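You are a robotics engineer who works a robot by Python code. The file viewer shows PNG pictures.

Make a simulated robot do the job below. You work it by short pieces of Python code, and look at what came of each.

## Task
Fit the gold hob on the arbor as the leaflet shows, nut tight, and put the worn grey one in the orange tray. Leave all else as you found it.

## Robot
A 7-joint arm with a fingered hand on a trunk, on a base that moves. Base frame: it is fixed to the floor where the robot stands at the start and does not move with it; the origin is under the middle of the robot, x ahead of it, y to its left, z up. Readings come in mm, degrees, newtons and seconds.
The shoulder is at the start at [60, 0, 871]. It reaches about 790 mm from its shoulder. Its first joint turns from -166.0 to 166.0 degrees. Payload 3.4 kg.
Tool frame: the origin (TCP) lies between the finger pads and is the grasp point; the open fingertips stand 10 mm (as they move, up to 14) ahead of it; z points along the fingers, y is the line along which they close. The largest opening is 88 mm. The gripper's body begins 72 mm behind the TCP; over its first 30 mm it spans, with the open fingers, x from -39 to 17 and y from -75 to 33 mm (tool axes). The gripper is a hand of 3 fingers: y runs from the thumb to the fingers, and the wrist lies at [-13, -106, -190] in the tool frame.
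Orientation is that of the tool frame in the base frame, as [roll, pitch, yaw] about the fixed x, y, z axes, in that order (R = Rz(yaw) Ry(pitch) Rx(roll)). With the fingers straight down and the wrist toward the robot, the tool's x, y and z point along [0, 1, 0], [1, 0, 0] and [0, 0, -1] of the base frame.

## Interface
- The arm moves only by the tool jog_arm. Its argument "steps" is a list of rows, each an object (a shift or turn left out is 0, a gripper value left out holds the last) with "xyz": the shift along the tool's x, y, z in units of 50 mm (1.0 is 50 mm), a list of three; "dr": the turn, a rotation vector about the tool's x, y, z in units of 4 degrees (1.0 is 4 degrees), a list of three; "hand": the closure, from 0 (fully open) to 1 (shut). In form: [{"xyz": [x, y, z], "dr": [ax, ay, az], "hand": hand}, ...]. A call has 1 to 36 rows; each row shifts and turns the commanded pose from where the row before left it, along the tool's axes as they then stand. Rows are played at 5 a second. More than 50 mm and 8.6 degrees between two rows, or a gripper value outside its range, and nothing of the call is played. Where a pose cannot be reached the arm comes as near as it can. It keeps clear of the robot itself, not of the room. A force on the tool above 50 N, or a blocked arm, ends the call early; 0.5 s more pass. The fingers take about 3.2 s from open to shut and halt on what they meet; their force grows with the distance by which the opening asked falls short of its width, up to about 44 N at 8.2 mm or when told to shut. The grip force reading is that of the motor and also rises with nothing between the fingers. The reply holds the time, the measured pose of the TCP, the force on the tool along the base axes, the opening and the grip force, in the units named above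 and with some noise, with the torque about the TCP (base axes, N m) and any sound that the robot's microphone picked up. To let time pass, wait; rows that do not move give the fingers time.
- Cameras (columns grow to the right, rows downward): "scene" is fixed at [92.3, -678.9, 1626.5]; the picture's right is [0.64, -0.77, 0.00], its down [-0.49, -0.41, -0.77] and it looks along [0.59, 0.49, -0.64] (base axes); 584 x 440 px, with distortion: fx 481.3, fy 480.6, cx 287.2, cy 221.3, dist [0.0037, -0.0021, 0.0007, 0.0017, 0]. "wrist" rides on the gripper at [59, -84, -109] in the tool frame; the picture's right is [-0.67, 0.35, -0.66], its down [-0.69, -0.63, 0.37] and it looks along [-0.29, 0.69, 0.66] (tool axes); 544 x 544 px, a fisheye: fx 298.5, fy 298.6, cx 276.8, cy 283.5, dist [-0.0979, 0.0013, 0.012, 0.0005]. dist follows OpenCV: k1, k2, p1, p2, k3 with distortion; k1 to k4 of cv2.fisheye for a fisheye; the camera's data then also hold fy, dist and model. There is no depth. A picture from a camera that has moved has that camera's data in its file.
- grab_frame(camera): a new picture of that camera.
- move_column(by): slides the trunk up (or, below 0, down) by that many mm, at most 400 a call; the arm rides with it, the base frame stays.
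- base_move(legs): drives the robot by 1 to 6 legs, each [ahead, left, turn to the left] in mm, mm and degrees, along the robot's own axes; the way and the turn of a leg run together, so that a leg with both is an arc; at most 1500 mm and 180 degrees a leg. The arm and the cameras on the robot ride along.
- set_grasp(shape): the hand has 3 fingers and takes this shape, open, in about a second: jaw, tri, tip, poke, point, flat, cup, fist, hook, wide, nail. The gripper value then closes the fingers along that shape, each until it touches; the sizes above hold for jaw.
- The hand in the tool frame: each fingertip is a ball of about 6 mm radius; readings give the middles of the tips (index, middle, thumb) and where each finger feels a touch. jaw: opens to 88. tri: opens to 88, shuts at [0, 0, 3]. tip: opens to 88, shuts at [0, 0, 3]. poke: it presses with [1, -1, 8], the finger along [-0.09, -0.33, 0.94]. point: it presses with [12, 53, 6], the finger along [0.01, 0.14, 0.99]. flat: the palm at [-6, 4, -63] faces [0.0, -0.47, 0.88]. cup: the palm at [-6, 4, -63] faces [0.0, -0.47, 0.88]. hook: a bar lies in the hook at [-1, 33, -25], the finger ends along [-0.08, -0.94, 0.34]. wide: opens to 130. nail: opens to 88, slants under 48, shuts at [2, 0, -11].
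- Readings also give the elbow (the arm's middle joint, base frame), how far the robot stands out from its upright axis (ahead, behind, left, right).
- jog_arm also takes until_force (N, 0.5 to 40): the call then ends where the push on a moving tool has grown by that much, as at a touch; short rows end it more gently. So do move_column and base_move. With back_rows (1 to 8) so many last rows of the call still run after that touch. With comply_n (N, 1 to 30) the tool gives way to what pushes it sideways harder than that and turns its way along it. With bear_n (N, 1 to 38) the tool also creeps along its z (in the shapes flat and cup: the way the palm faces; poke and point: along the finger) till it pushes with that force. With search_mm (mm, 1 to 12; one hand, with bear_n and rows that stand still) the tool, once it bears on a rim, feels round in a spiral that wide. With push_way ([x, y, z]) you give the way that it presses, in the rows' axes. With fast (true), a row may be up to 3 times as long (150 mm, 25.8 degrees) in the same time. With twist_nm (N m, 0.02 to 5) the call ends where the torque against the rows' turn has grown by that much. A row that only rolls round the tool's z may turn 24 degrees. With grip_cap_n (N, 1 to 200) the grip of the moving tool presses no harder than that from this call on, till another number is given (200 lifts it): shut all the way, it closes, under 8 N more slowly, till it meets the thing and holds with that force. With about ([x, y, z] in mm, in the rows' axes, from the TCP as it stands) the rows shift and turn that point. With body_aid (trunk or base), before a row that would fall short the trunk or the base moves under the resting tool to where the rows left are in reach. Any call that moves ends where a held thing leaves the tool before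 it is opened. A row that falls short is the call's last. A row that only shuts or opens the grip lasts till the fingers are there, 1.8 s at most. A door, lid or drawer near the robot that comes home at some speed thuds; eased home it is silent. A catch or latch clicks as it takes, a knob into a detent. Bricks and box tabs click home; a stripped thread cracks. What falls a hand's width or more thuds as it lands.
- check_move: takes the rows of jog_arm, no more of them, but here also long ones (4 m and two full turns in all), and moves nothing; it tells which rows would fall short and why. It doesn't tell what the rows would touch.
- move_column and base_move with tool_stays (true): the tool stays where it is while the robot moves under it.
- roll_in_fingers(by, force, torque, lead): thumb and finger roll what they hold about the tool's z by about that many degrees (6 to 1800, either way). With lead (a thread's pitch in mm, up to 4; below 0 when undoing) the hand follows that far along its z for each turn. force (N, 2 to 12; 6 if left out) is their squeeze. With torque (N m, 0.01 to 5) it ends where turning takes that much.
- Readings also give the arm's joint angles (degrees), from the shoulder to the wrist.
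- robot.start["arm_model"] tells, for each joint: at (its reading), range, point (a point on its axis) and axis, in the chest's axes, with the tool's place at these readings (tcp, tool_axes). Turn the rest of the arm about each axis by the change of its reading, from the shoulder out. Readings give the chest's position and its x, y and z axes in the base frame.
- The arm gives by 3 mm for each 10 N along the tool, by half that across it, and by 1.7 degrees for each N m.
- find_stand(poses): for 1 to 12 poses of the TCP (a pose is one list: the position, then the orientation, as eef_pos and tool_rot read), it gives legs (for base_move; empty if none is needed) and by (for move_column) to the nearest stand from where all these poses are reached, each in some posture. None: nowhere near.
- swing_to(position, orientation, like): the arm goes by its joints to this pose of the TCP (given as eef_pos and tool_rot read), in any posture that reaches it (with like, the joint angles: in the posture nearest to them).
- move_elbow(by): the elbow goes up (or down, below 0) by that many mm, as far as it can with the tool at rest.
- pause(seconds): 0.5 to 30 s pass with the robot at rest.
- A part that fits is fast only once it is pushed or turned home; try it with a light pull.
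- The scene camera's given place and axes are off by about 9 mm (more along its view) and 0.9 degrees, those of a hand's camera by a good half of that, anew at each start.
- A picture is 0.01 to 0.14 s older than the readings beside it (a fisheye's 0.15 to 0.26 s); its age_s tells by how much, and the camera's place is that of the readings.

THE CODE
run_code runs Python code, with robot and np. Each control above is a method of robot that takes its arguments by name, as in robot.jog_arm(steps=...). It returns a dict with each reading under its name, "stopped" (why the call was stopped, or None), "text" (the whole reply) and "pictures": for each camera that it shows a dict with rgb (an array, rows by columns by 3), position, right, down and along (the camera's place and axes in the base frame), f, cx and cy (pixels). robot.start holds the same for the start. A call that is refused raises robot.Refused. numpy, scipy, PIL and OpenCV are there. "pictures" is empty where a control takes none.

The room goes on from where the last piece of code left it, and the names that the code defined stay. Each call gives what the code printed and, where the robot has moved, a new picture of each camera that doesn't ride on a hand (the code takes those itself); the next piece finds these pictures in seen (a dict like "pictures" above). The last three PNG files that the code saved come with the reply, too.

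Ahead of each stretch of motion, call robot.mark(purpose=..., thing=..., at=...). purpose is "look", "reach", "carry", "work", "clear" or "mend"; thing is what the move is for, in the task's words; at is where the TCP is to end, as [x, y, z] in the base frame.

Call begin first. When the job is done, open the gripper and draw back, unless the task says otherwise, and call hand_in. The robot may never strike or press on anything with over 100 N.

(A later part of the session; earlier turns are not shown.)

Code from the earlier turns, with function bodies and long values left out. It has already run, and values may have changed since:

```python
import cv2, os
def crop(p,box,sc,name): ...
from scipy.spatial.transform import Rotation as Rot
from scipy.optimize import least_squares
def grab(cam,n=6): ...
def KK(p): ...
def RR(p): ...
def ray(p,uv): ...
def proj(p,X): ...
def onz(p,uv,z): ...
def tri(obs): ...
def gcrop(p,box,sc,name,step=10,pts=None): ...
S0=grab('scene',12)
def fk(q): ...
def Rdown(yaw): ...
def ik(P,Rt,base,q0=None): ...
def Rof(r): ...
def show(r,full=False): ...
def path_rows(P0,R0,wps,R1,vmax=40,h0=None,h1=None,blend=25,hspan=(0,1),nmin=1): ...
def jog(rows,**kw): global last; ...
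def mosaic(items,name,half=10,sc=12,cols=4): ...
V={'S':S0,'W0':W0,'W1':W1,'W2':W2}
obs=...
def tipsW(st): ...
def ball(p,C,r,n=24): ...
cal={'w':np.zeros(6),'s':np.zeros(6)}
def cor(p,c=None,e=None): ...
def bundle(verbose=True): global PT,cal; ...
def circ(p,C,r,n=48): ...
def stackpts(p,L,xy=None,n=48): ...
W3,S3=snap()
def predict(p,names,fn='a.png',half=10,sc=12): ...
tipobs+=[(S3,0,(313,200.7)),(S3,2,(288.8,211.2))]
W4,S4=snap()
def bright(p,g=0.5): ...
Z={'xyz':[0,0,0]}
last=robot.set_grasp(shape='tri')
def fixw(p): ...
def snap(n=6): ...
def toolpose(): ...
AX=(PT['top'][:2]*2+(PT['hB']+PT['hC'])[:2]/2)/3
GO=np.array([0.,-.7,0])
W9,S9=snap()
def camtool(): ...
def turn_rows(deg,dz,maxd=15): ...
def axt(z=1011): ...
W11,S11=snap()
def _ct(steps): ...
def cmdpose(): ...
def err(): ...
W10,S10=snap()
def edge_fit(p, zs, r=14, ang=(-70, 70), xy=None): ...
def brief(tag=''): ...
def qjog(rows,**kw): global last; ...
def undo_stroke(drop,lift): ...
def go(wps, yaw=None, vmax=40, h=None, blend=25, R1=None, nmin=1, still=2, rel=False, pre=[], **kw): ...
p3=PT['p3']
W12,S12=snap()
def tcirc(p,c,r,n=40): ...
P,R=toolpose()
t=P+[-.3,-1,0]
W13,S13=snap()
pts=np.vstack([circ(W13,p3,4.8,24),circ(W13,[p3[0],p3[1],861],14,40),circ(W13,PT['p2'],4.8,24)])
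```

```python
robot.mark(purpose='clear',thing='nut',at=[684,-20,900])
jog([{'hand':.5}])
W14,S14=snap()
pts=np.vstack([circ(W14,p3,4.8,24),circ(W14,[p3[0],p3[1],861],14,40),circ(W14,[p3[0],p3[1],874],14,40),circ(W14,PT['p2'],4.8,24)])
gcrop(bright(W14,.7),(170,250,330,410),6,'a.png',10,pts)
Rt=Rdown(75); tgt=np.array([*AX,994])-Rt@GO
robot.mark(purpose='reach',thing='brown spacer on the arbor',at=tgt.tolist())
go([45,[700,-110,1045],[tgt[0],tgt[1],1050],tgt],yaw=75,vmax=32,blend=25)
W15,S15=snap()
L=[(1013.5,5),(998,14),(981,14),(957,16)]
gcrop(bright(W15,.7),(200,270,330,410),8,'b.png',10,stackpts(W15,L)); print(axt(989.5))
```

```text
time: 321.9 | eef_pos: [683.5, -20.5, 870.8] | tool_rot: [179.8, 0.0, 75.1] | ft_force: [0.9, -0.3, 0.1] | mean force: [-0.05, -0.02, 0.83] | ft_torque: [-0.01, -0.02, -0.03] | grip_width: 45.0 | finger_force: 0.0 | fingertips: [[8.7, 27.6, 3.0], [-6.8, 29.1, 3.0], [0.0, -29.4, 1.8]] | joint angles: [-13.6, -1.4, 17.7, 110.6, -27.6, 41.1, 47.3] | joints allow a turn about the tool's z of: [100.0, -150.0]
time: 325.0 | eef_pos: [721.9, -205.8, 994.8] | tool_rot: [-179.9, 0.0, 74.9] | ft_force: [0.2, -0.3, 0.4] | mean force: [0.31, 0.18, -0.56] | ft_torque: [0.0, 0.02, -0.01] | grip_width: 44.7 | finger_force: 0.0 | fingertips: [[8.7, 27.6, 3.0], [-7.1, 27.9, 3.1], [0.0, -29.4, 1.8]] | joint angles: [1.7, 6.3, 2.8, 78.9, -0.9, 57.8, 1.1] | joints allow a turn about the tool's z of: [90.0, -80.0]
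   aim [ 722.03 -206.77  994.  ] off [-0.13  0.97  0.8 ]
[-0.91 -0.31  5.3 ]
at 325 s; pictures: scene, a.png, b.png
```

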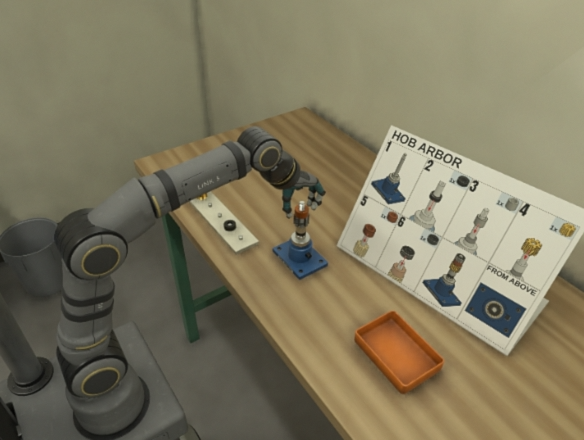

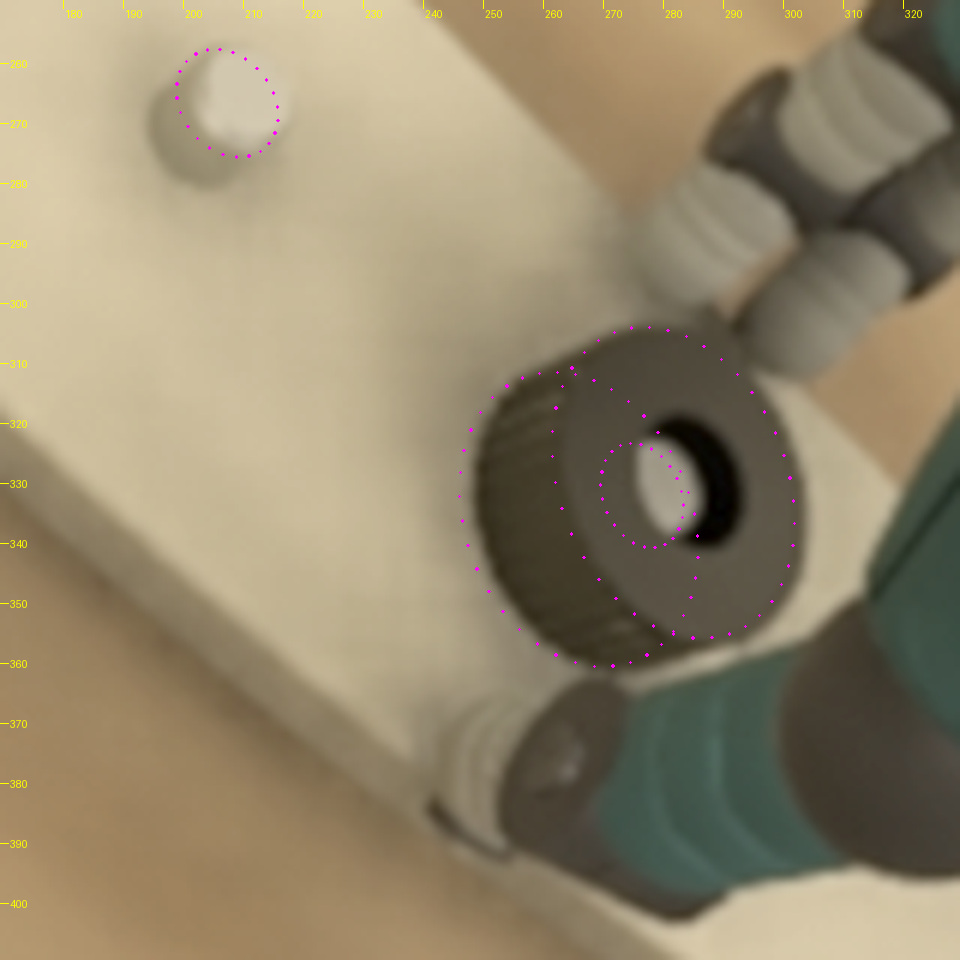

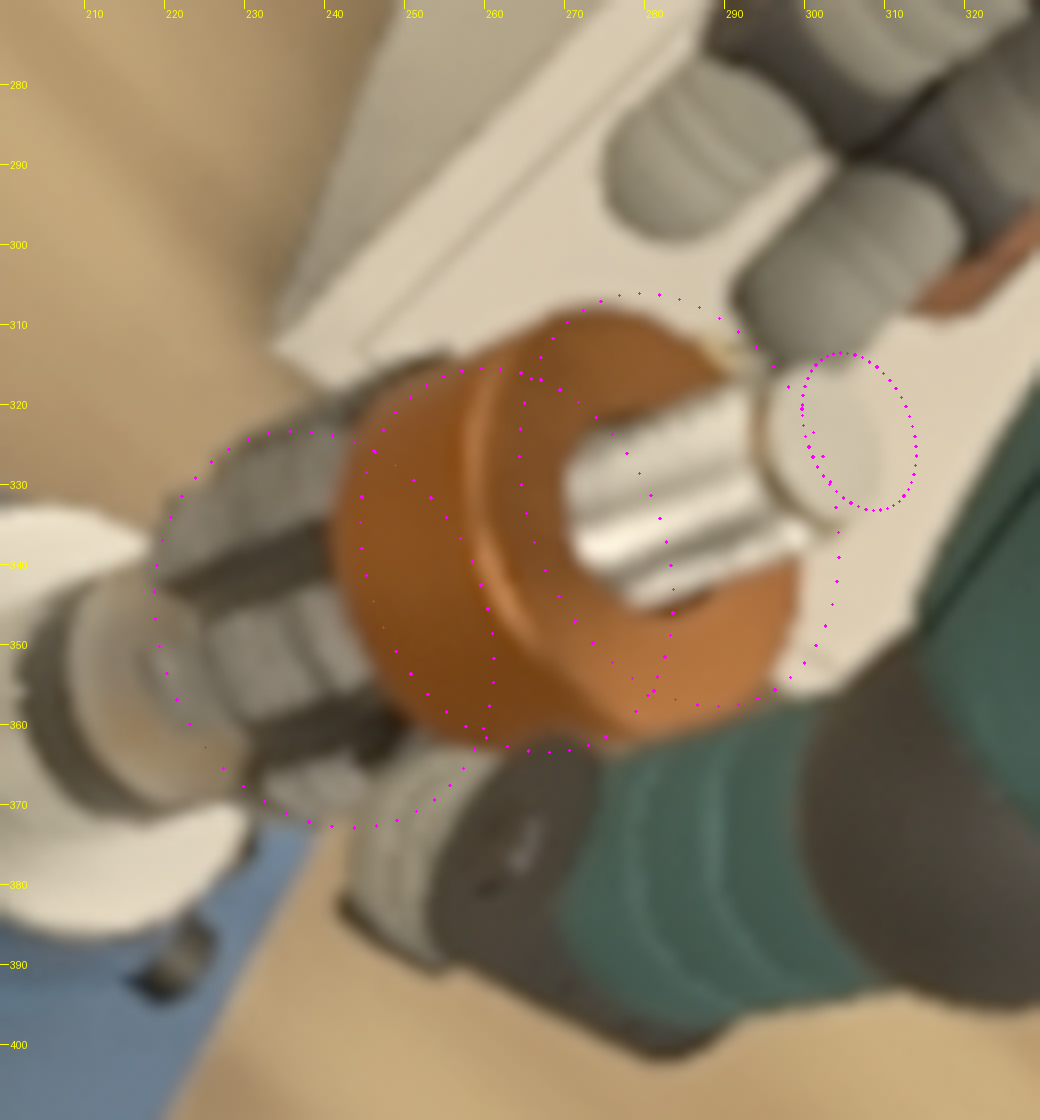

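```python
Wx,_=snap()
jog([{'xyz':[-.012,0,.015],'hand':1},{'hand':1},Z],grip_cap_n=8)
W15,S15=snap()
mosaic([('W',bright(w,.7),(275,335),stackpts(w,L)) for w in (Wx,W15)],'b.png',half=45,sc=7,cols=2); print(axt(989.5))
```

```text
time: 326.2 | eef_pos: [723.0, -205.0, 993.6] | tool_rot: [-179.8, 0.0, 74.9] | ft_force: [-0.1, 0.5, -0.8] | mean force: [0.35, 0.17, 0.13] | ft_torque: [-0.01, 0.0, 0.04] | grip_width: 25.1 | finger_force: 4.4 | fingertips: [[7.3, 18.0, 3.4], [-7.0, 18.1, 2.5], [-0.4, -19.8, 3.4]] | touch: [[5.4, 12.6, 3.1], [-6.6, 14.0, 2.9], [-1.2, -15.3, 3.3]] | joint angles: [1.8, 6.4, 2.8, 79.0, -0.8, 57.7, 0.9] | joints allow a turn about the tool's z of: [90.0, -80.0]
[-1.96 -1.16  4.1 ]
at 326 s; pictures: scene, b.png
```

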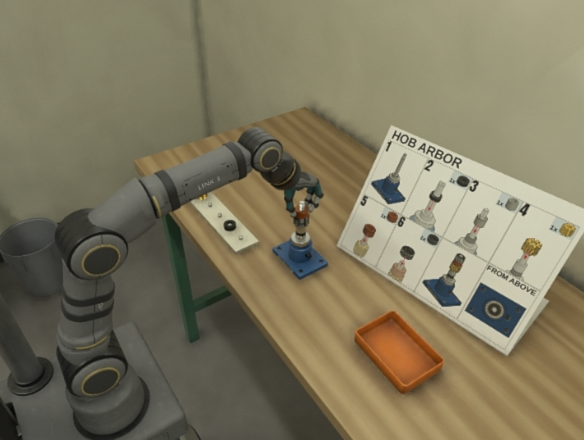

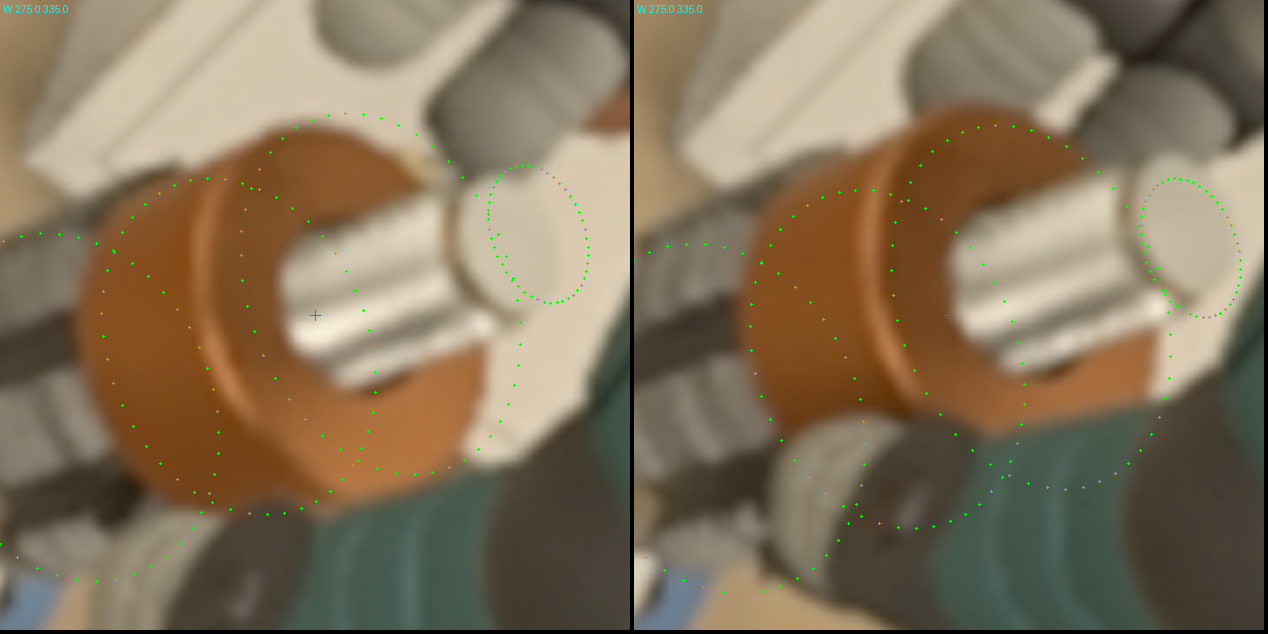

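```python
def bundle(verbose=True):
    global cal,PT,VC
    names=list(obs); X0=np.array([tri([(cor(V[c]),uv) for c,uv in obs[k].items()])[0] for k in names])
    vs=[v for v in V if v!='S']
    def f(x,det=False):
        global VC
        c={'w':x[:6],'s':x[6:12]}; E=x[12:12+6*len(vs)].reshape(-1,6); X=dict(zip(names,x[12+6*len(vs):].reshape(-1,3)))
        C={v:cor(V[v],c,E[i]) for i,v in enumerate(vs)}; C['S']=cor(S0,c); VC=C
        res=[x[:3]/5,x[3:6]/.4,x[6:9]/8,x[9:12]/.7]
        for i,v in enumerate(vs): res+=[E[i,:3]/(1.2 if v=='W0' else .7),E[i,3:]/.08]
        for k in names:
            for v,uv in obs[k].items():
                e=proj(C[v],X[k])[0]-uv; res.append(e/.3)
                if det and np.abs(e).max()>.6: print(k,v,e)
        for p,i,uv in tipobs:
            e=proj(cor(p,c),tipsW(p['st'])[i])[0]-uv; res.append(e/(1.5 if p['model']=='fisheye' else .7))
        for g in (('p1','p2','p3','p4'),('rA','rC','rD'),('hA','hB','hC'),('lBL','lBR')):
            pz=np.array([X[k][2] for k in g]); res.append((pz-pz.mean())/.25)
        res.append((X['top']-(X['hB']+X['hC'])/2)[:2]/.3)
        res.append([(np.linalg.norm(X['p1']-X['p4'])-150)/.4])
        if det: print(dict(zip(vs,E)))
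        return np.concatenate(res)
    s=least_squares(f,np.r_[cal['w'],cal['s'],np.zeros(6*len(vs)),X0.ravel()],loss='soft_l1',f_scale=2)
    cal={'w':s.x[:6],'s':s.x[6:12]}; PT=dict(zip(names,s.x[12+6*len(vs):].reshape(-1,3)))
    f(s.x,True); print(cal,s.cost,len(s.fun))
    for k in names: print(k,PT[k])
bundle()
AX=PT['top'][:2].copy()
ex,ey=np.array([1.,0,0]),np.array([0,1.,0])
la=PT['lBR']-PT['lBL']; la/=np.linalg.norm(la); lb=PT['lTL']-PT['lBL']; lb-=la*(lb@la); lb/=np.linalg.norm(lb)
PT['hD']=PT['hB']+PT['hC']-PT['hA']; PT['rB']=PT['rA']+PT['rC']-PT['rD']
LM=[(k,PT[k],ex,ey,7) for k in ('hA','hB','hC','hD')]+[(k,PT[k],ex,ey,9) for k in ('rA','rB','rC','rD')]
for a in np.arange(0,421,30):
    for b in np.arange(0,301,30): LM.append(('L%d_%d'%(a,b),PT['lBL']+a*la+b*lb,la,lb,16))
HM=np.zeros((544,544),np.uint8)
cv2.fillPoly(HM,[np.array([(262,300),(285,255),(370,218),(440,235),(495,275),(543,240),(543,543),(455,480),(450,410),(415,350),(340,400),(280,425),(225,432),(235,360)])],1)
def patch(c,X,a,b,h,n=41):
    t=np.linspace(-h,h,n); G=X+t[None,:,None]*a+t[:,None,None]*b
    uv=proj(c,G.reshape(-1,3)).astype(np.float32).reshape(n,n,2)
    if uv.min()<1 or uv.max()>542 or np.hypot(uv[...,0]-277,uv[...,1]-283).max()>295: return None
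    if HM[uv[...,1].astype(int),uv[...,0].astype(int)].any(): return None
    return cv2.remap(c['rgb'].astype(np.float32).mean(2),uv[...,0],uv[...,1],cv2.INTER_CUBIC)
def locate(w,verbose=True):
    e=np.zeros(6)
    refs=[VC[v] for v in VC if v!='S']
    for it in range(2):
        c=cor(w,None,e); O=[]
        for k,X,a,b,h in LM:
            B=patch(c,X,a,b,h*1.5,61)
            if B is None or B.std()<4: continue
            for rc in sorted(refs,key=lambda r:np.linalg.norm(r['position']-c['position']))[:4]:
                A=patch(rc,X,a,b,h)
                if A is None or A.std()<6: continue
                m=cv2.matchTemplate(B,A,cv2.TM_CCOEFF_NORMED); i,j=np.unravel_index(m.argmax(),m.shape)
                if m.max()<.93 or not(0<i<20 and 0<j<20): continue
                H=np.array([[m[i,j+1]-2*m[i,j]+m[i,j-1],(m[i+1,j+1]-m[i+1,j-1]-m[i-1,j+1]+m[i-1,j-1])/4],[0,m[i+1,j]-2*m[i,j]+m[i-1,j]]]);H[1,0]=H[0,1]
                ev=np.linalg.eigvalsh(-H)
                if ev[0]<.2*ev[1]: continue
                d=-np.linalg.solve(H,[(m[i,j+1]-m[i,j-1])/2,(m[i+1,j]-m[i-1,j])/2])+[j-10,i-10]
                O.append((k,X,proj(c,X+(d[0]*a+d[1]*b)*h/20)[0])); break
        if len(O)<2: break
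        XX=np.array([o[1] for o in O]); UU=np.array([o[2] for o in O])
        s=least_squares(lambda e:np.r_[(proj(cor(w,None,e),XX)-UU).ravel()/.25,e[:3]/2.,e[3:]/.12],e,loss='soft_l1',f_scale=1.5); e=s.x
    c=cor(w,None,e); c0=cor(w); st=w['st']
    dR=RR(c)@RR(c0).T; P=c['position']+dR@(np.array(st['eef_pos'])-c0['position']); R=dR@Rof(st)
    if verbose: print('located',P,Rot.from_matrix(R).as_euler('xyz',degrees=True),'read',st['eef_pos'],'n',len(O),'rms',np.sqrt(np.mean((s.fun[:-6]*.25)**2)).round(2),[o[0] for o in O if o[0][0]!='L'])
    q=dict(w); q['st']=dict(st,eef_pos=P,tool_rot=Rot.from_matrix(R).as_euler('xyz',degrees=True)); return fixw(q)
Q=[locate(w) for w in (W4,W9,W10,W11,Wx,W15)]
print(cmdpose()[0])
L=[(PT['top'][2],5),(998,14),(981,14),(957,16)]
mosaic([('W',bright(w,.7),(275,335),stackpts(w,L)) for w in Q],'b.png',half=45,sc=5,cols=3)
```

```text
top W0 [ 1.73 -0.77]
lBL W1 [-0.74  0.38]
lBR W3 [0.07 0.61]
{'W0': array([ 0.85, -0.52,  0.08,  0.04, -0.03, -0.  ]), 'W1': array([-0.53, -0.2 , -0.53,  0.01, -0.05, -0.04]), 'W2': array([ 0.29,  0.27, -0.12, -0.05,  0.03,  0.04]), 'W3': array([ 0.4 ,  0.03, -0.03, -0.03,  0.05,  0.05]), 'W8': array([-0.43, -0.3 ,  0.23,  0.04, -0.01, -0.01]), 'W5': array([-0.25,  0.41,  0.02, -0.01,  0.01, -0.03])}
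{'w': array([-4.28,  2.64, -8.33,  0.15, -0.11, -0.  ]), 's': array([ 9.49, -3.86, -2.5 , -0.68,  0.23, -0.63])} 46.239433767805124 243
gold [720.83 126.03 885.79]
p1 [708.08  77.62 868.46]
p2 [695.65  29.04 868.57]
p3 [683.41 -19.28 868.57]
p4 [670.98 -67.63 868.61]
top [ 721.29 -206.95 1013.6 ]
rA [697.18 162.63 860.59]
rC [ 694.25 -104.69  860.54]
rD [632.74 -88.77 860.56]
hA [ 705.68 -157.93  861.45]
hB [ 759.67 -172.75  861.44]
hC [ 682.73 -240.91  861.55]
lBL [ 807.66 -247.67  854.35]
lBR [ 772.73 -668.08  854.34]
lTL [ 957.41 -260.3  1114.91]
located [ 722.8  -207.34 1010.23] [-179.99    0.49   75.1 ] read [722.6, -207.6, 1009.7] n 22 rms 0.29 ['hA', 'hB', 'hC', 'hD', 'rC', 'rD']
located [ 721.8  -205.24 1014.86] [179.83  -0.04  15.5 ] read [721.0, -205.1, 1014.6] n 53 rms 0.18 ['hA', 'hB', 'rC', 'rD']
located [ 721.42 -206.73 1015.48] [179.94  -0.1  114.8 ] read [721.0, -206.3, 1016.5] n 37 rms 0.12 ['hA', 'hB', 'hC', 'hD', 'rA', 'rB', 'rC', 'rD']
located [ 721.22 -200.47 1015.24] [179.17   0.01 135.83] read [721.5, -201.3, 1015.9] n 20 rms 0.08 ['hA', 'hC', 'hD', 'rA', 'rB', 'rC', 'rD']
located [ 721.21 -205.71  998.8 ] [-179.97   -0.1    74.98] read [721.9, -205.8, 994.8] n 23 rms 0.1 ['hA', 'hB', 'hC', 'rC', 'rD']
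located [ 721.29 -206.15  994.23] [-179.95   -0.07   75.  ] read [723.0, -205.0, 993.6] n 23 rms 0.13 ['hA', 'hB', 'hC', 'rC', 'rD']
[ 722.49 -207.12  993.33]
at 326 s; pictures: scene, b.png
```

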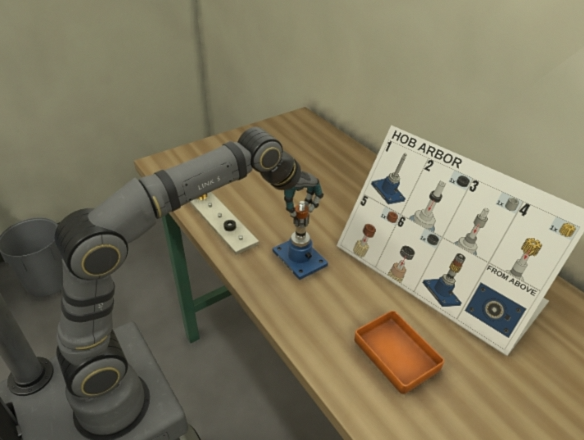

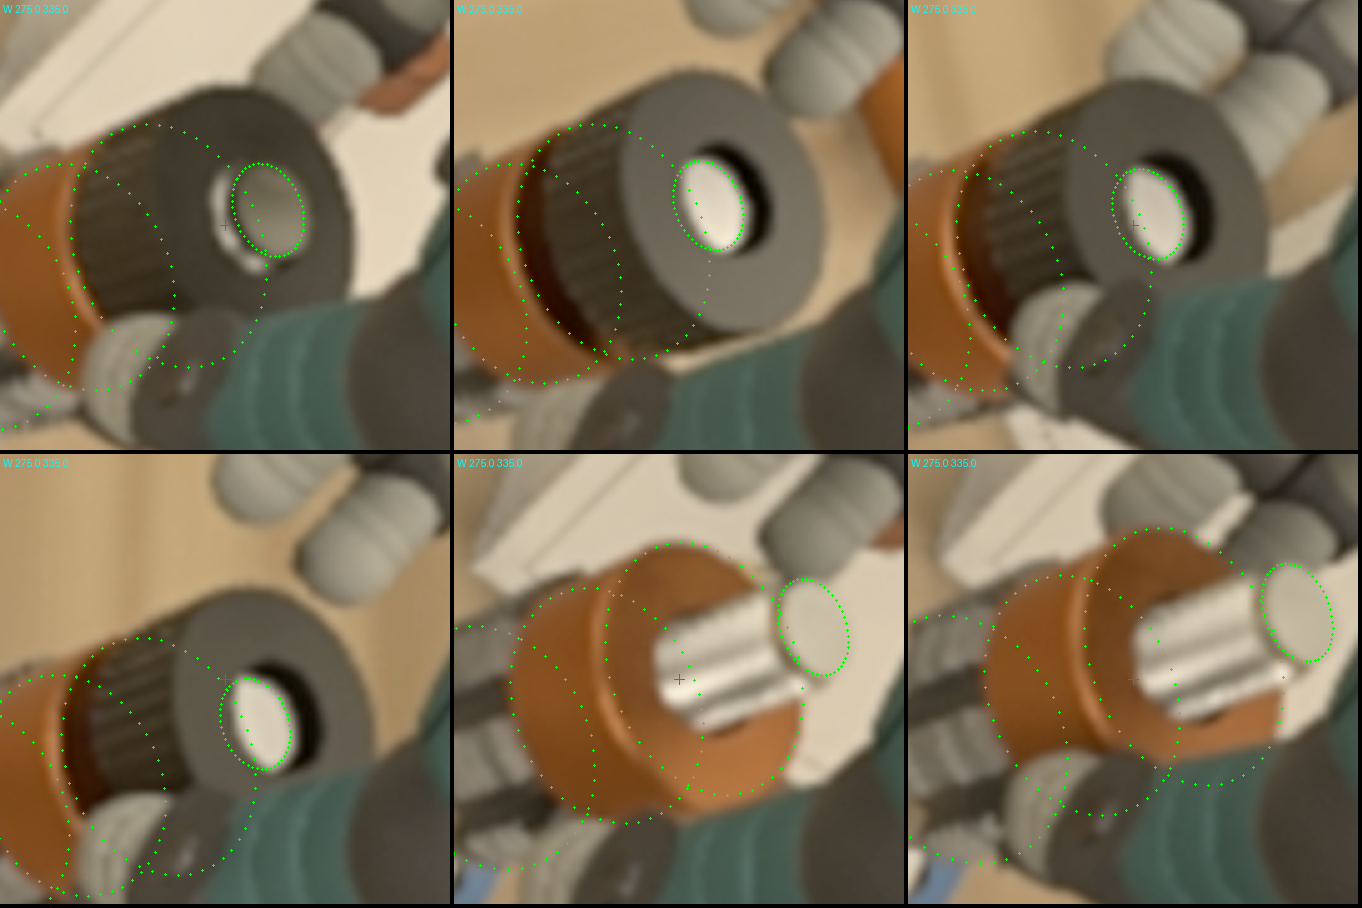

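```python
def flow_rows(P0,R0,wps,R1,vmax=36,slow0=0,v0=8,v1=4,blend=25,h=None,rs=None):
    pts=[np.array(P0,float)]+wps; d=[pts[0]]
    for i in range(1,len(pts)-1):
        a,b,c=pts[i-1:i+2]; la_=np.linalg.norm(b-a); lc=np.linalg.norm(c-b)
        k=min(blend,la_*.5 if i>1 else la_-slow0,lc*.5); A=b+(a-b)/la_*k; C=b+(c-b)/lc*k
        d+=[(1-t)**2*A+2*t*(1-t)*b+t*t*C for t in np.linspace(0,1,12)]
    d.append(pts[-1]); d=np.array(d); s=np.r_[0,np.cumsum(np.linalg.norm(np.diff(d,axis=0),axis=1)+1e-9)]
    g=np.linspace(0,s[-1],600); v=np.minimum(vmax,np.minimum(np.sqrt(v0**2+20*np.maximum(0,g-slow0)),np.sqrt(v1**2+14*(s[-1]-g))))
    T=np.r_[0,np.cumsum(np.diff(g)/v[1:])]; n=int(np.ceil(T[-1])); u=np.interp(np.linspace(0,T[-1],n+1),T,g)
    P=np.stack([np.interp(u,s,d[:,k]) for k in range(3)],1)
    rv=Rot.from_matrix(R0.T@R1).as_rotvec(); i0=int(np.searchsorted(u,slow0)); f=np.clip((np.arange(n+1)-i0)/max(1,n-1-i0),0,1)
    rows=[]
    for i in range(n):
        Ri=R0@Rot.from_rotvec(rv*f[i]).as_matrix()
        rows.append({'xyz':(Ri.T@(P[i+1]-P[i])/50).tolist(),'dr':(np.degrees(rv)*(f[i+1]-f[i])/4).tolist()})
    if h is not None: rows[min(i0,n-1)]['hand']=h
    return rows
def flow(wps,yaw,still=4,pre=[],jk={},**kw):
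    P0,R0,_=cmdpose()
    wps=[P0+[0,0,w] if np.isscalar(w) else np.array(w,float) for w in wps]
    rows=pre+flow_rows(P0,R0,wps,Rdown(yaw),**kw)+[Z]*still
    t=robot.check_move(steps=rows)['text']
    if not t.startswith('every row'): print(t); raise Exception('reach')
    jog(rows,**jk); print('   aim',wps[-1],len(rows))
def fit_inhand(w,c0,arcs,prior=(1,1,1)):
    # arcs: (dz, r, a0, a1); angle 0 faces away from the camera. Fits the part's centre in the tool frame.
    c=cor(w); st=w['st']; P=np.array(st['eef_pos']); R=Rof(st)
    ct=R.T@(c['position']-P); a0=np.arctan2(-ct[1],-ct[0])
    g=cv2.GaussianBlur((w['rgb']/255.).astype(np.float32),(0,0),.6); x=np.array(c0,float)
    ts=np.linspace(-3.5,3.5,29)
    for it in range(3):
        Pm=[];N=[];E=[]
        for dz,r,b0,b1 in arcs:
            for t in a0+np.radians(np.arange(b0,b1,8)):
                q=np.array([r*np.cos(t),r*np.sin(t),dz]); q2=np.array([r*np.cos(t+.02),r*np.sin(t+.02),dz])
                u,u2=proj(c,P+(x+np.array([q,q2]))@R.T); n=np.array([u2[1]-u[1],u[0]-u2[0]]); n/=np.linalg.norm(n)
                uv=(u+ts[:,None]*n).astype(np.float32); v=cv2.remap(g,uv[None,:,0],uv[None,:,1],cv2.INTER_CUBIC)[0]
                gr=np.linalg.norm(v[4:]-v[:-4],axis=1); k=gr.argmax()
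                if 0<k<len(gr)-1 and gr[k]>.02: Pm.append(q);N.append(n);E.append(u+ts[k+2]*n)
        Pm,N,E=map(np.array,(Pm,N,E))
        s=least_squares(lambda y:np.r_[((proj(c,P+(y+Pm)@R.T)-E)*N).sum(1)/1.5,(y-c0)/np.array(prior)],x,loss='soft_l1',f_scale=.5); x=s.x
    print('in hand',x,'n',len(E),'rms',np.sqrt(np.mean((s.fun[:-3]*1.5)**2)).round(2)); return x
def intool(w,X): return Rof(w['st']).T@(np.array(X)-w['st']['eef_pos'])
BRref=Q[-1]
print(intool(BRref,[*AX,998]))
p4=PT['p4']
robot.mark(purpose='carry',thing='brown spacer (park it on a free peg)',at=[p4[0],p4[1],874])
flow([58,[p4[0]+8,p4[1]-35,1025],[p4[0],p4[1],950],[p4[0],p4[1],898]],75,slow0=38,v0=9,blend=20)
W16,S16=snap(); W16=locate(W16)
pts=np.vstack([circ(W16,p4,4.8,24),circ(W16,[*PT['p3'][:2],873.6],14,40),tcirc(W16,[0,-.7,-3.8],14),tcirc(W16,[0,-.7,13.2],14),tcirc(W16,[0,-.7,-3.8],6.3)])
gcrop(bright(W16,.7),(170,270,330,410),7,'a.png',10,pts); print(intool(W16,p4))
```

```text
[-0.77  0.21 -3.77]
time: 330.1 | eef_pos: [669.6, -69.5, 896.3] | tool_rot: [-179.8, 0.0, 74.9] | ft_force: [-0.2, -0.1, -0.4] | mean force: [0.05, 0.01, -0.96] | ft_torque: [-0.04, 0.01, -0.02] | grip_width: 22.6 | finger_force: 7.5 | fingertips: [[7.2, 15.8, 2.7], [-8.1, 16.6, 3.4], [0.0, -19.3, 2.2]] | touch: [[5.6, 12.1, 3.1], [-6.9, 14.2, 3.1], [-0.7, -14.6, 2.2]] | joint angles: [-8.4, -7.5, 14.1, 112.1, -17.4, 41.9, 32.3] | joints allow a turn about the tool's z of: [110.0, -150.0]
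   aim [670.98 -67.63 898.  ] 19
located [668.48 -67.3  896.2 ] [-179.86    0.05   74.97] read [669.6, -69.5, 896.3] n 9 rms 0.14 []
[ 0.36  2.56 27.58]
at 330 s; pictures: scene, a.png
```

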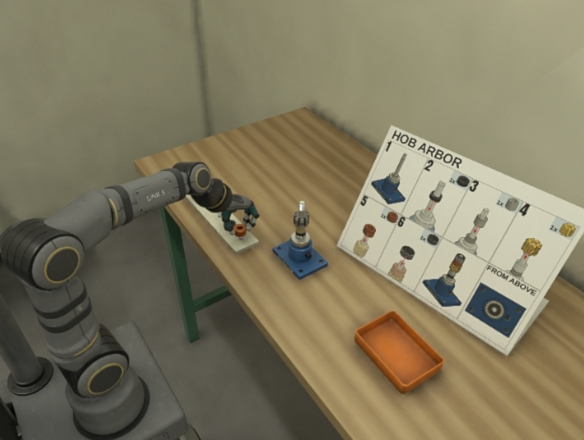

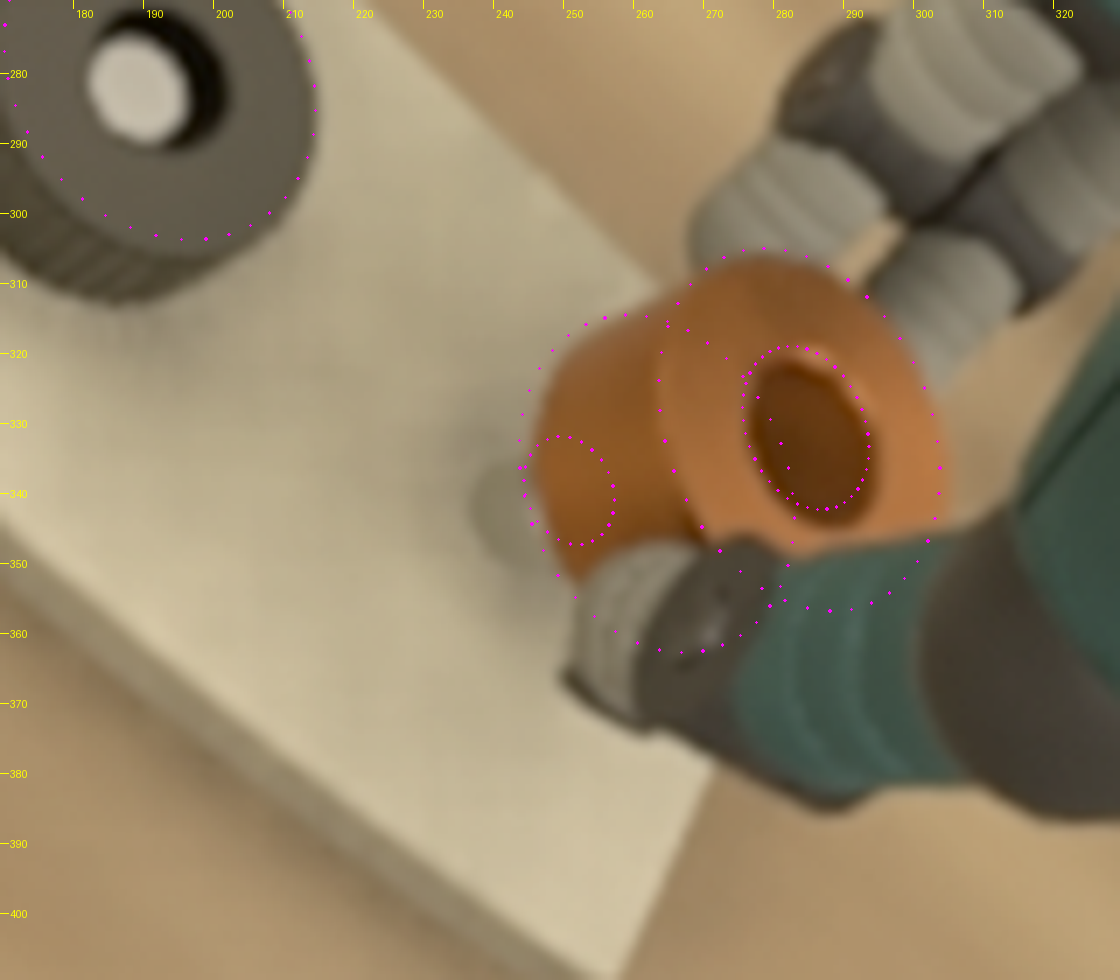

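```python
predict(W16,['p3','p2','p1','gold','rC','rD','rA','rB'],'b.png',half=12,sc=10)
cb=fit_inhand(W16,[-.8,-1.2,-3.8],[(0,14,-60,100),(0,6.3,120,240),(17,14,110,170)],prior=(2,2,.3))
pts=np.vstack([circ(W16,[p4[0],p4[1],860.6],4.8,24),tcirc(W16,cb,14),tcirc(W16,cb+[0,0,17],14),tcirc(W16,cb,6.3)])
gcrop(bright(W16,.7),(220,290,320,380),10,'a.png',10,pts)
```

```text
in hand [-0.7  -0.95 -3.81] n 36 rms 0.84
at 330 s; pictures: b.png, a.png
```

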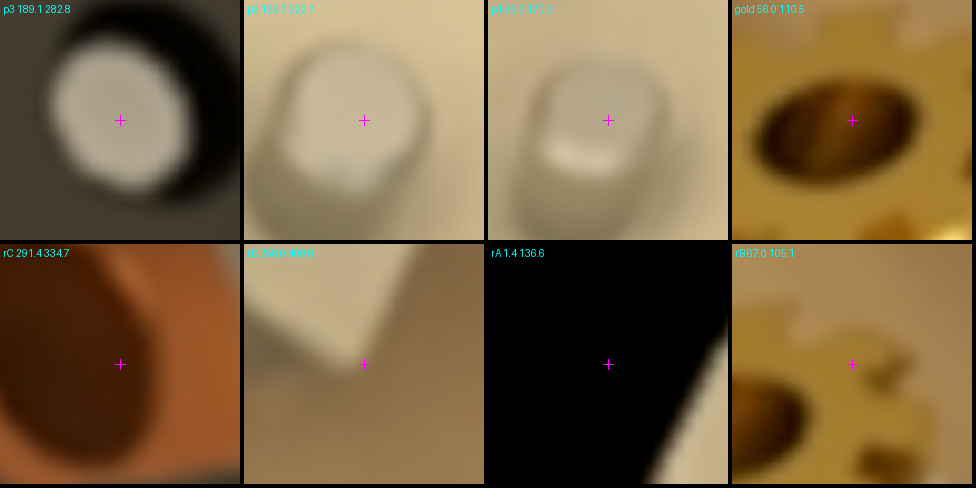

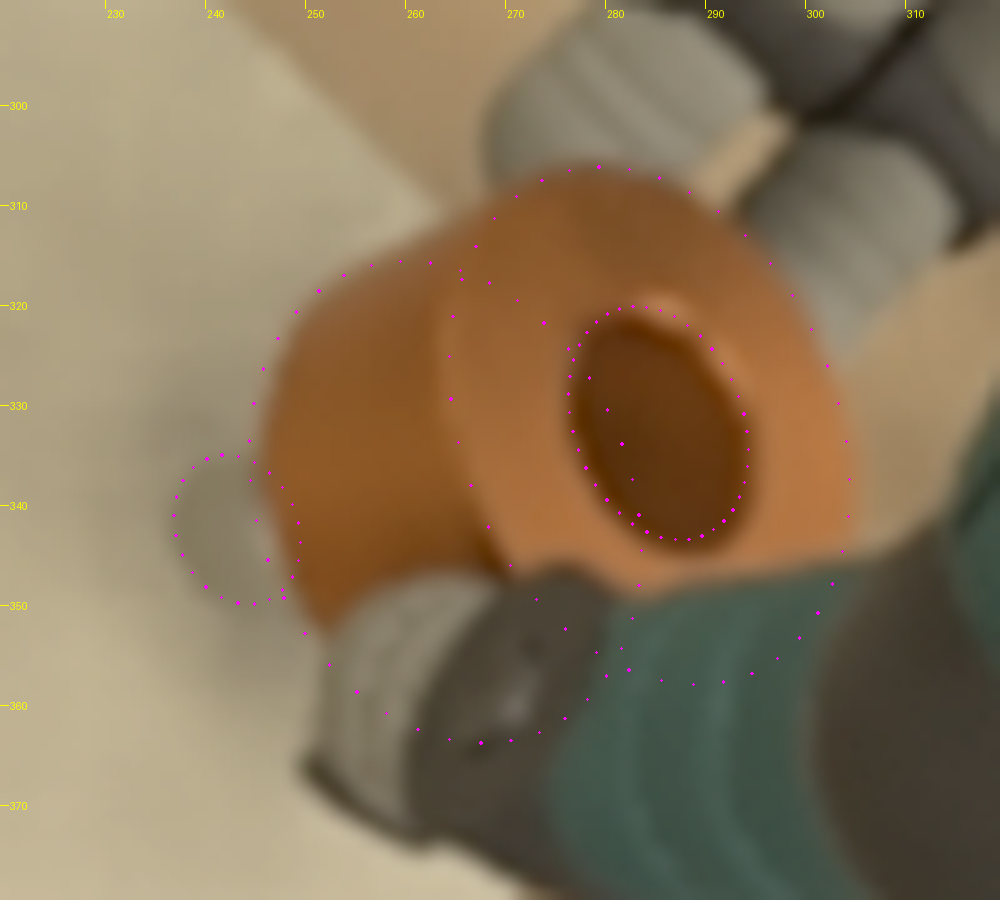

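```python
def shift_down(dxy,dz1,dz2,step=2.5,**kw):
    rows=[{'xyz':[dxy[0]*f/50,dxy[1]*f/50,dz1*g/50]} for f,g in ((.6,.3),(.4,.4),(0,.3))]
    n=int(np.ceil(dz2/step)); rows+=[{'xyz':[0,0,dz2/n/50]}]*n
    return jog(rows,**kw)
shift_down([1.0,3.5],11,14,until_force=3)
W17,S17=snap(); W17=locate(W17)
pts=np.vstack([circ(W17,[p4[0],p4[1],860.6],14,40),circ(W17,[p4[0],p4[1],876.6],14,40),circ(W17,PT['p3'],4.8,24)])
gcrop(bright(W17,.7),(170,250,330,410),6,'a.png',10,pts); print(intool(W17,p4))
```

```text
time: 332.2 | eef_pos: [674.7, -67.2, 875.0] | tool_rot: [-179.9, 0.0, 74.9] | ft_force: [-0.8, 0.9, 2.3] | ft_torque: [0.01, 0.02, 0.02] | grip_width: 21.5 | finger_force: 7.8 | fingertips: [[7.2, 15.8, 2.7], [-8.1, 16.6, 3.4], [-1.4, -19.5, 2.8]] | touch: [[6.5, 12.3, 2.9], [-6.9, 12.3, 2.7], [-2.2, -15.3, 2.5]] | joint angles: [-8.1, -5.6, 14.7, 114.3, -19.9, 38.2, 35.1] | joints allow a turn about the tool's z of: [110.0, -150.0]
located [673.48 -66.84 875.38] [-179.96    0.07   74.94] read [674.7, -67.2, 875.0] n 10 rms 0.14 []
[-1.4  -2.21  6.77]
at 332 s; pictures: scene, a.png
```

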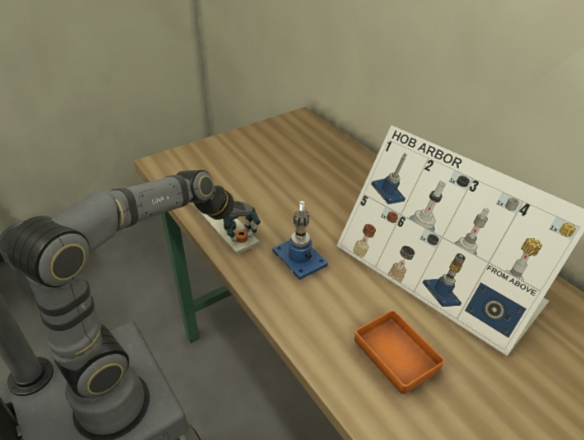

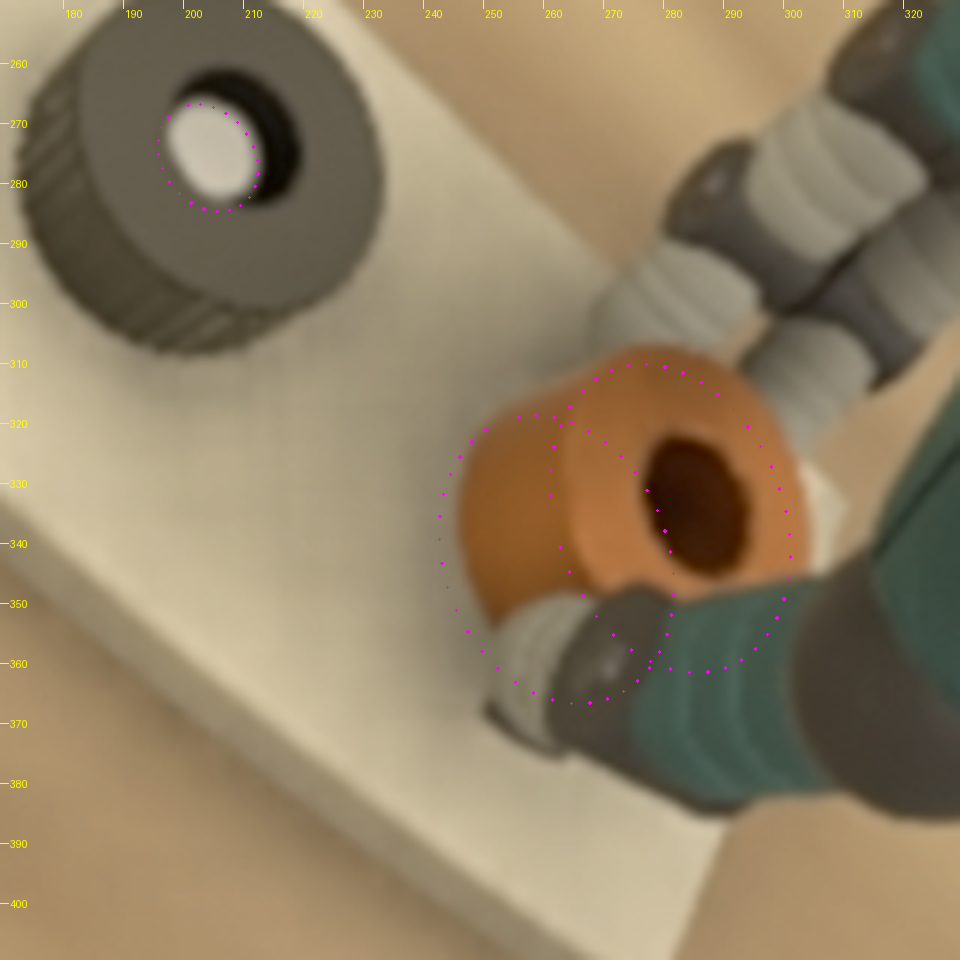

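```python
robot.mark(purpose='clear',thing='brown spacer',at=[673,-67,900])
jog([{'xyz':[0,-.01,.02]},{'hand':.45}])
W18,S18=snap(); W18=locate(W18)
pts=np.vstack([circ(W18,[p4[0],p4[1],860.6],14,40),circ(W18,[p4[0],p4[1],876.6],14,40),circ(W18,PT['p3'],4.8,24)])
gcrop(bright(W18,.7),(170,250,330,410),6,'a.png',10,pts)
tgt=np.array([*AX,974.5])-Rt@GO
robot.mark(purpose='reach',thing='worn grey hob',at=tgt.tolist())
flow([50,[690,-120,1045],[tgt[0],tgt[1],1052],tgt],75,v0=12,blend=25)
W19,S19=snap(); W19=locate(W19)
L=[(PT['top'][2],5),(981,16),(957,16)]
gcrop(bright(W19,.7),(200,270,350,410),7,'b.png',10,stackpts(W19,L)); print(intool(W19,[*AX,981]))
```

```text
time: 333.7 | eef_pos: [674.4, -67.0, 871.9] | tool_rot: [-179.8, 0.0, 74.9] | ft_force: [0.5, -0.1, -0.7] | ft_torque: [-0.02, 0.0, 0.0] | grip_width: 48.6 | finger_force: 0.1 | fingertips: [[6.7, 29.6, 4.0], [-6.3, 30.0, 2.8], [0.2, -31.8, 2.1]] | joint angles: [-8.1, -5.4, 14.7, 114.6, -20.1, 37.8, 35.4] | joints allow a turn about the tool's z of: [120.0, -150.0]
located [673.55 -66.68 871.73] [-179.87    0.04   74.95] read [674.4, -67.0, 871.9] n 10 rms 0.16 []
time: 337.2 | eef_pos: [722.4, -206.7, 977.2] | tool_rot: [-179.8, 0.0, 74.9] | ft_force: [-0.4, 1.1, 0.3] | mean force: [0.04, -0.19, 0.04] | ft_torque: [0.01, -0.02, -0.02] | grip_width: 48.6 | finger_force: 0.0 | fingertips: [[7.1, 29.8, 3.4], [-6.3, 30.0, 2.8], [0.2, -31.8, 2.1]] | joint angles: [1.7, 5.8, 2.6, 83.0, -0.8, 54.3, 1.0] | joints allow a turn about the tool's z of: [90.0, -80.0]
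   aim [ 721.97 -207.13  974.5 ] 17
located [ 721.3  -206.05  977.08] [-179.91   -0.08   75.01] read [722.4, -206.7, 977.2] n 22 rms 0.17 ['hA', 'hB', 'hC', 'rC', 'rD']
[-0.87  0.22 -3.92]
at 337 s; pictures: scene, a.png, b.png
```

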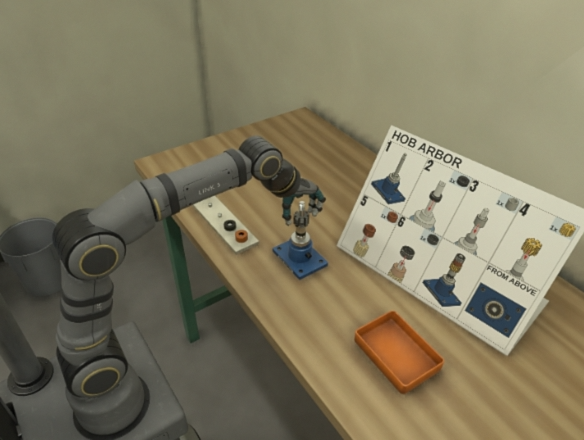

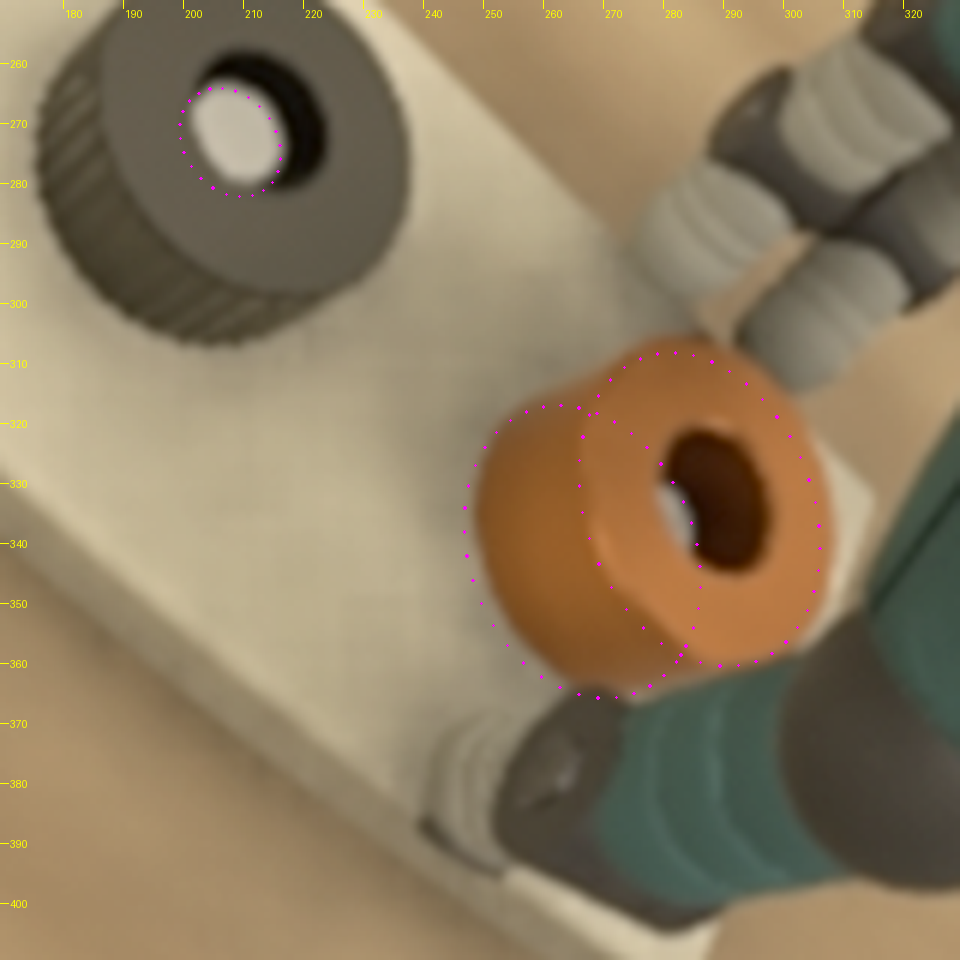

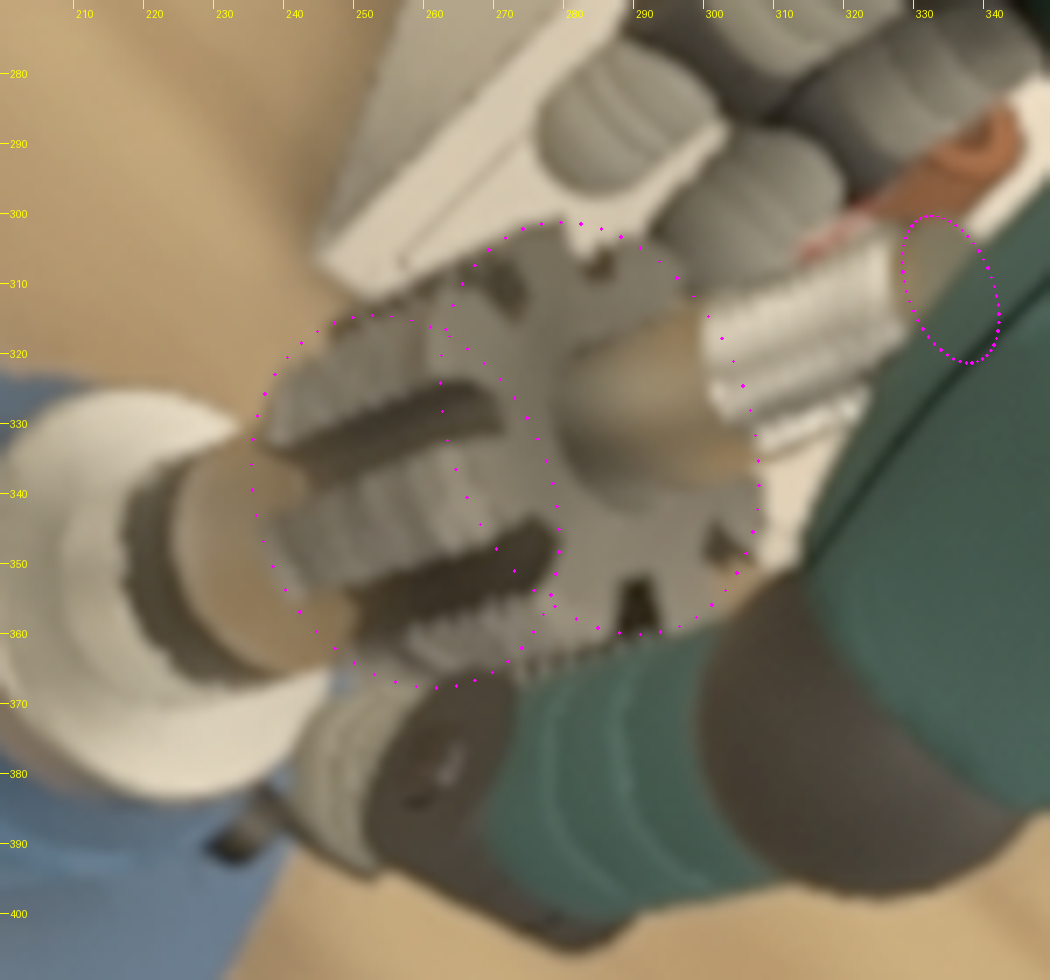

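```python
jog([{'xyz':[-.01,.01,.05],'hand':1},{'hand':1},Z,Z],grip_cap_n=9)
W20,S20=snap(); W20=locate(W20)
gcrop(bright(W20,.7),(200,270,350,410),7,'b.png',10,stackpts(W20,L)); print(intool(W20,[*AX,981]))
TC=[tri([(VC['S'],a),(VC['W3'],b)]) for a,b in [((354.5,331),(321.5,496)),((392,311),(349,437.5)),((443,360),(388,466)),((404.5,386),(372.5,513))]]
for t in TC: print(t)
TCm=np.mean([t[0] for t in TC],0); print(TCm)
gcrop(W3,(300,425,400,525),8,'a.png',10,proj(VC['W3'],[t[0] for t in TC]))
```

```text
time: 338.6 | eef_pos: [722.2, -207.3, 973.4] | tool_rot: [-179.8, 0.0, 74.9] | ft_force: [1.1, 0.1, -0.8] | mean force: [0.38, -0.22, -0.02] | ft_torque: [0.0, 0.0, -0.02] | grip_width: 29.4 | finger_force: 8.8 | fingertips: [[6.8, 18.8, 3.7], [-7.1, 19.1, 3.5], [0.1, -22.1, 1.4]] | touch: [[5.8, 15.0, 3.0], [-6.8, 15.6, 3.0], [-1.2, -17.2, 2.1]] | joint angles: [1.8, 5.7, 2.6, 83.8, -0.7, 53.6, 0.8] | joints allow a turn about the tool's z of: [90.0, -80.0]
located [ 721.34 -206.88  973.53] [-179.92   -0.08   75.01] read [722.2, -207.3, 973.4] n 22 rms 0.16 ['hA', 'hB', 'hC', 'rC', 'rD']
[-0.07 -0.04 -7.47]
(array([ 617.18, -425.74,  873.14]), [1.02, 1.02])
(array([ 705.66, -456.71,  877.35]), [1.22, 1.22])
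(array([ 666.5 , -584.7 ,  878.31]), [0.32, 0.32])
(array([ 576.49, -558.05,  877.64]), [0.87, 0.87])
[ 641.46 -506.3   876.61]
at 339 s; pictures: scene, b.png, a.png
```

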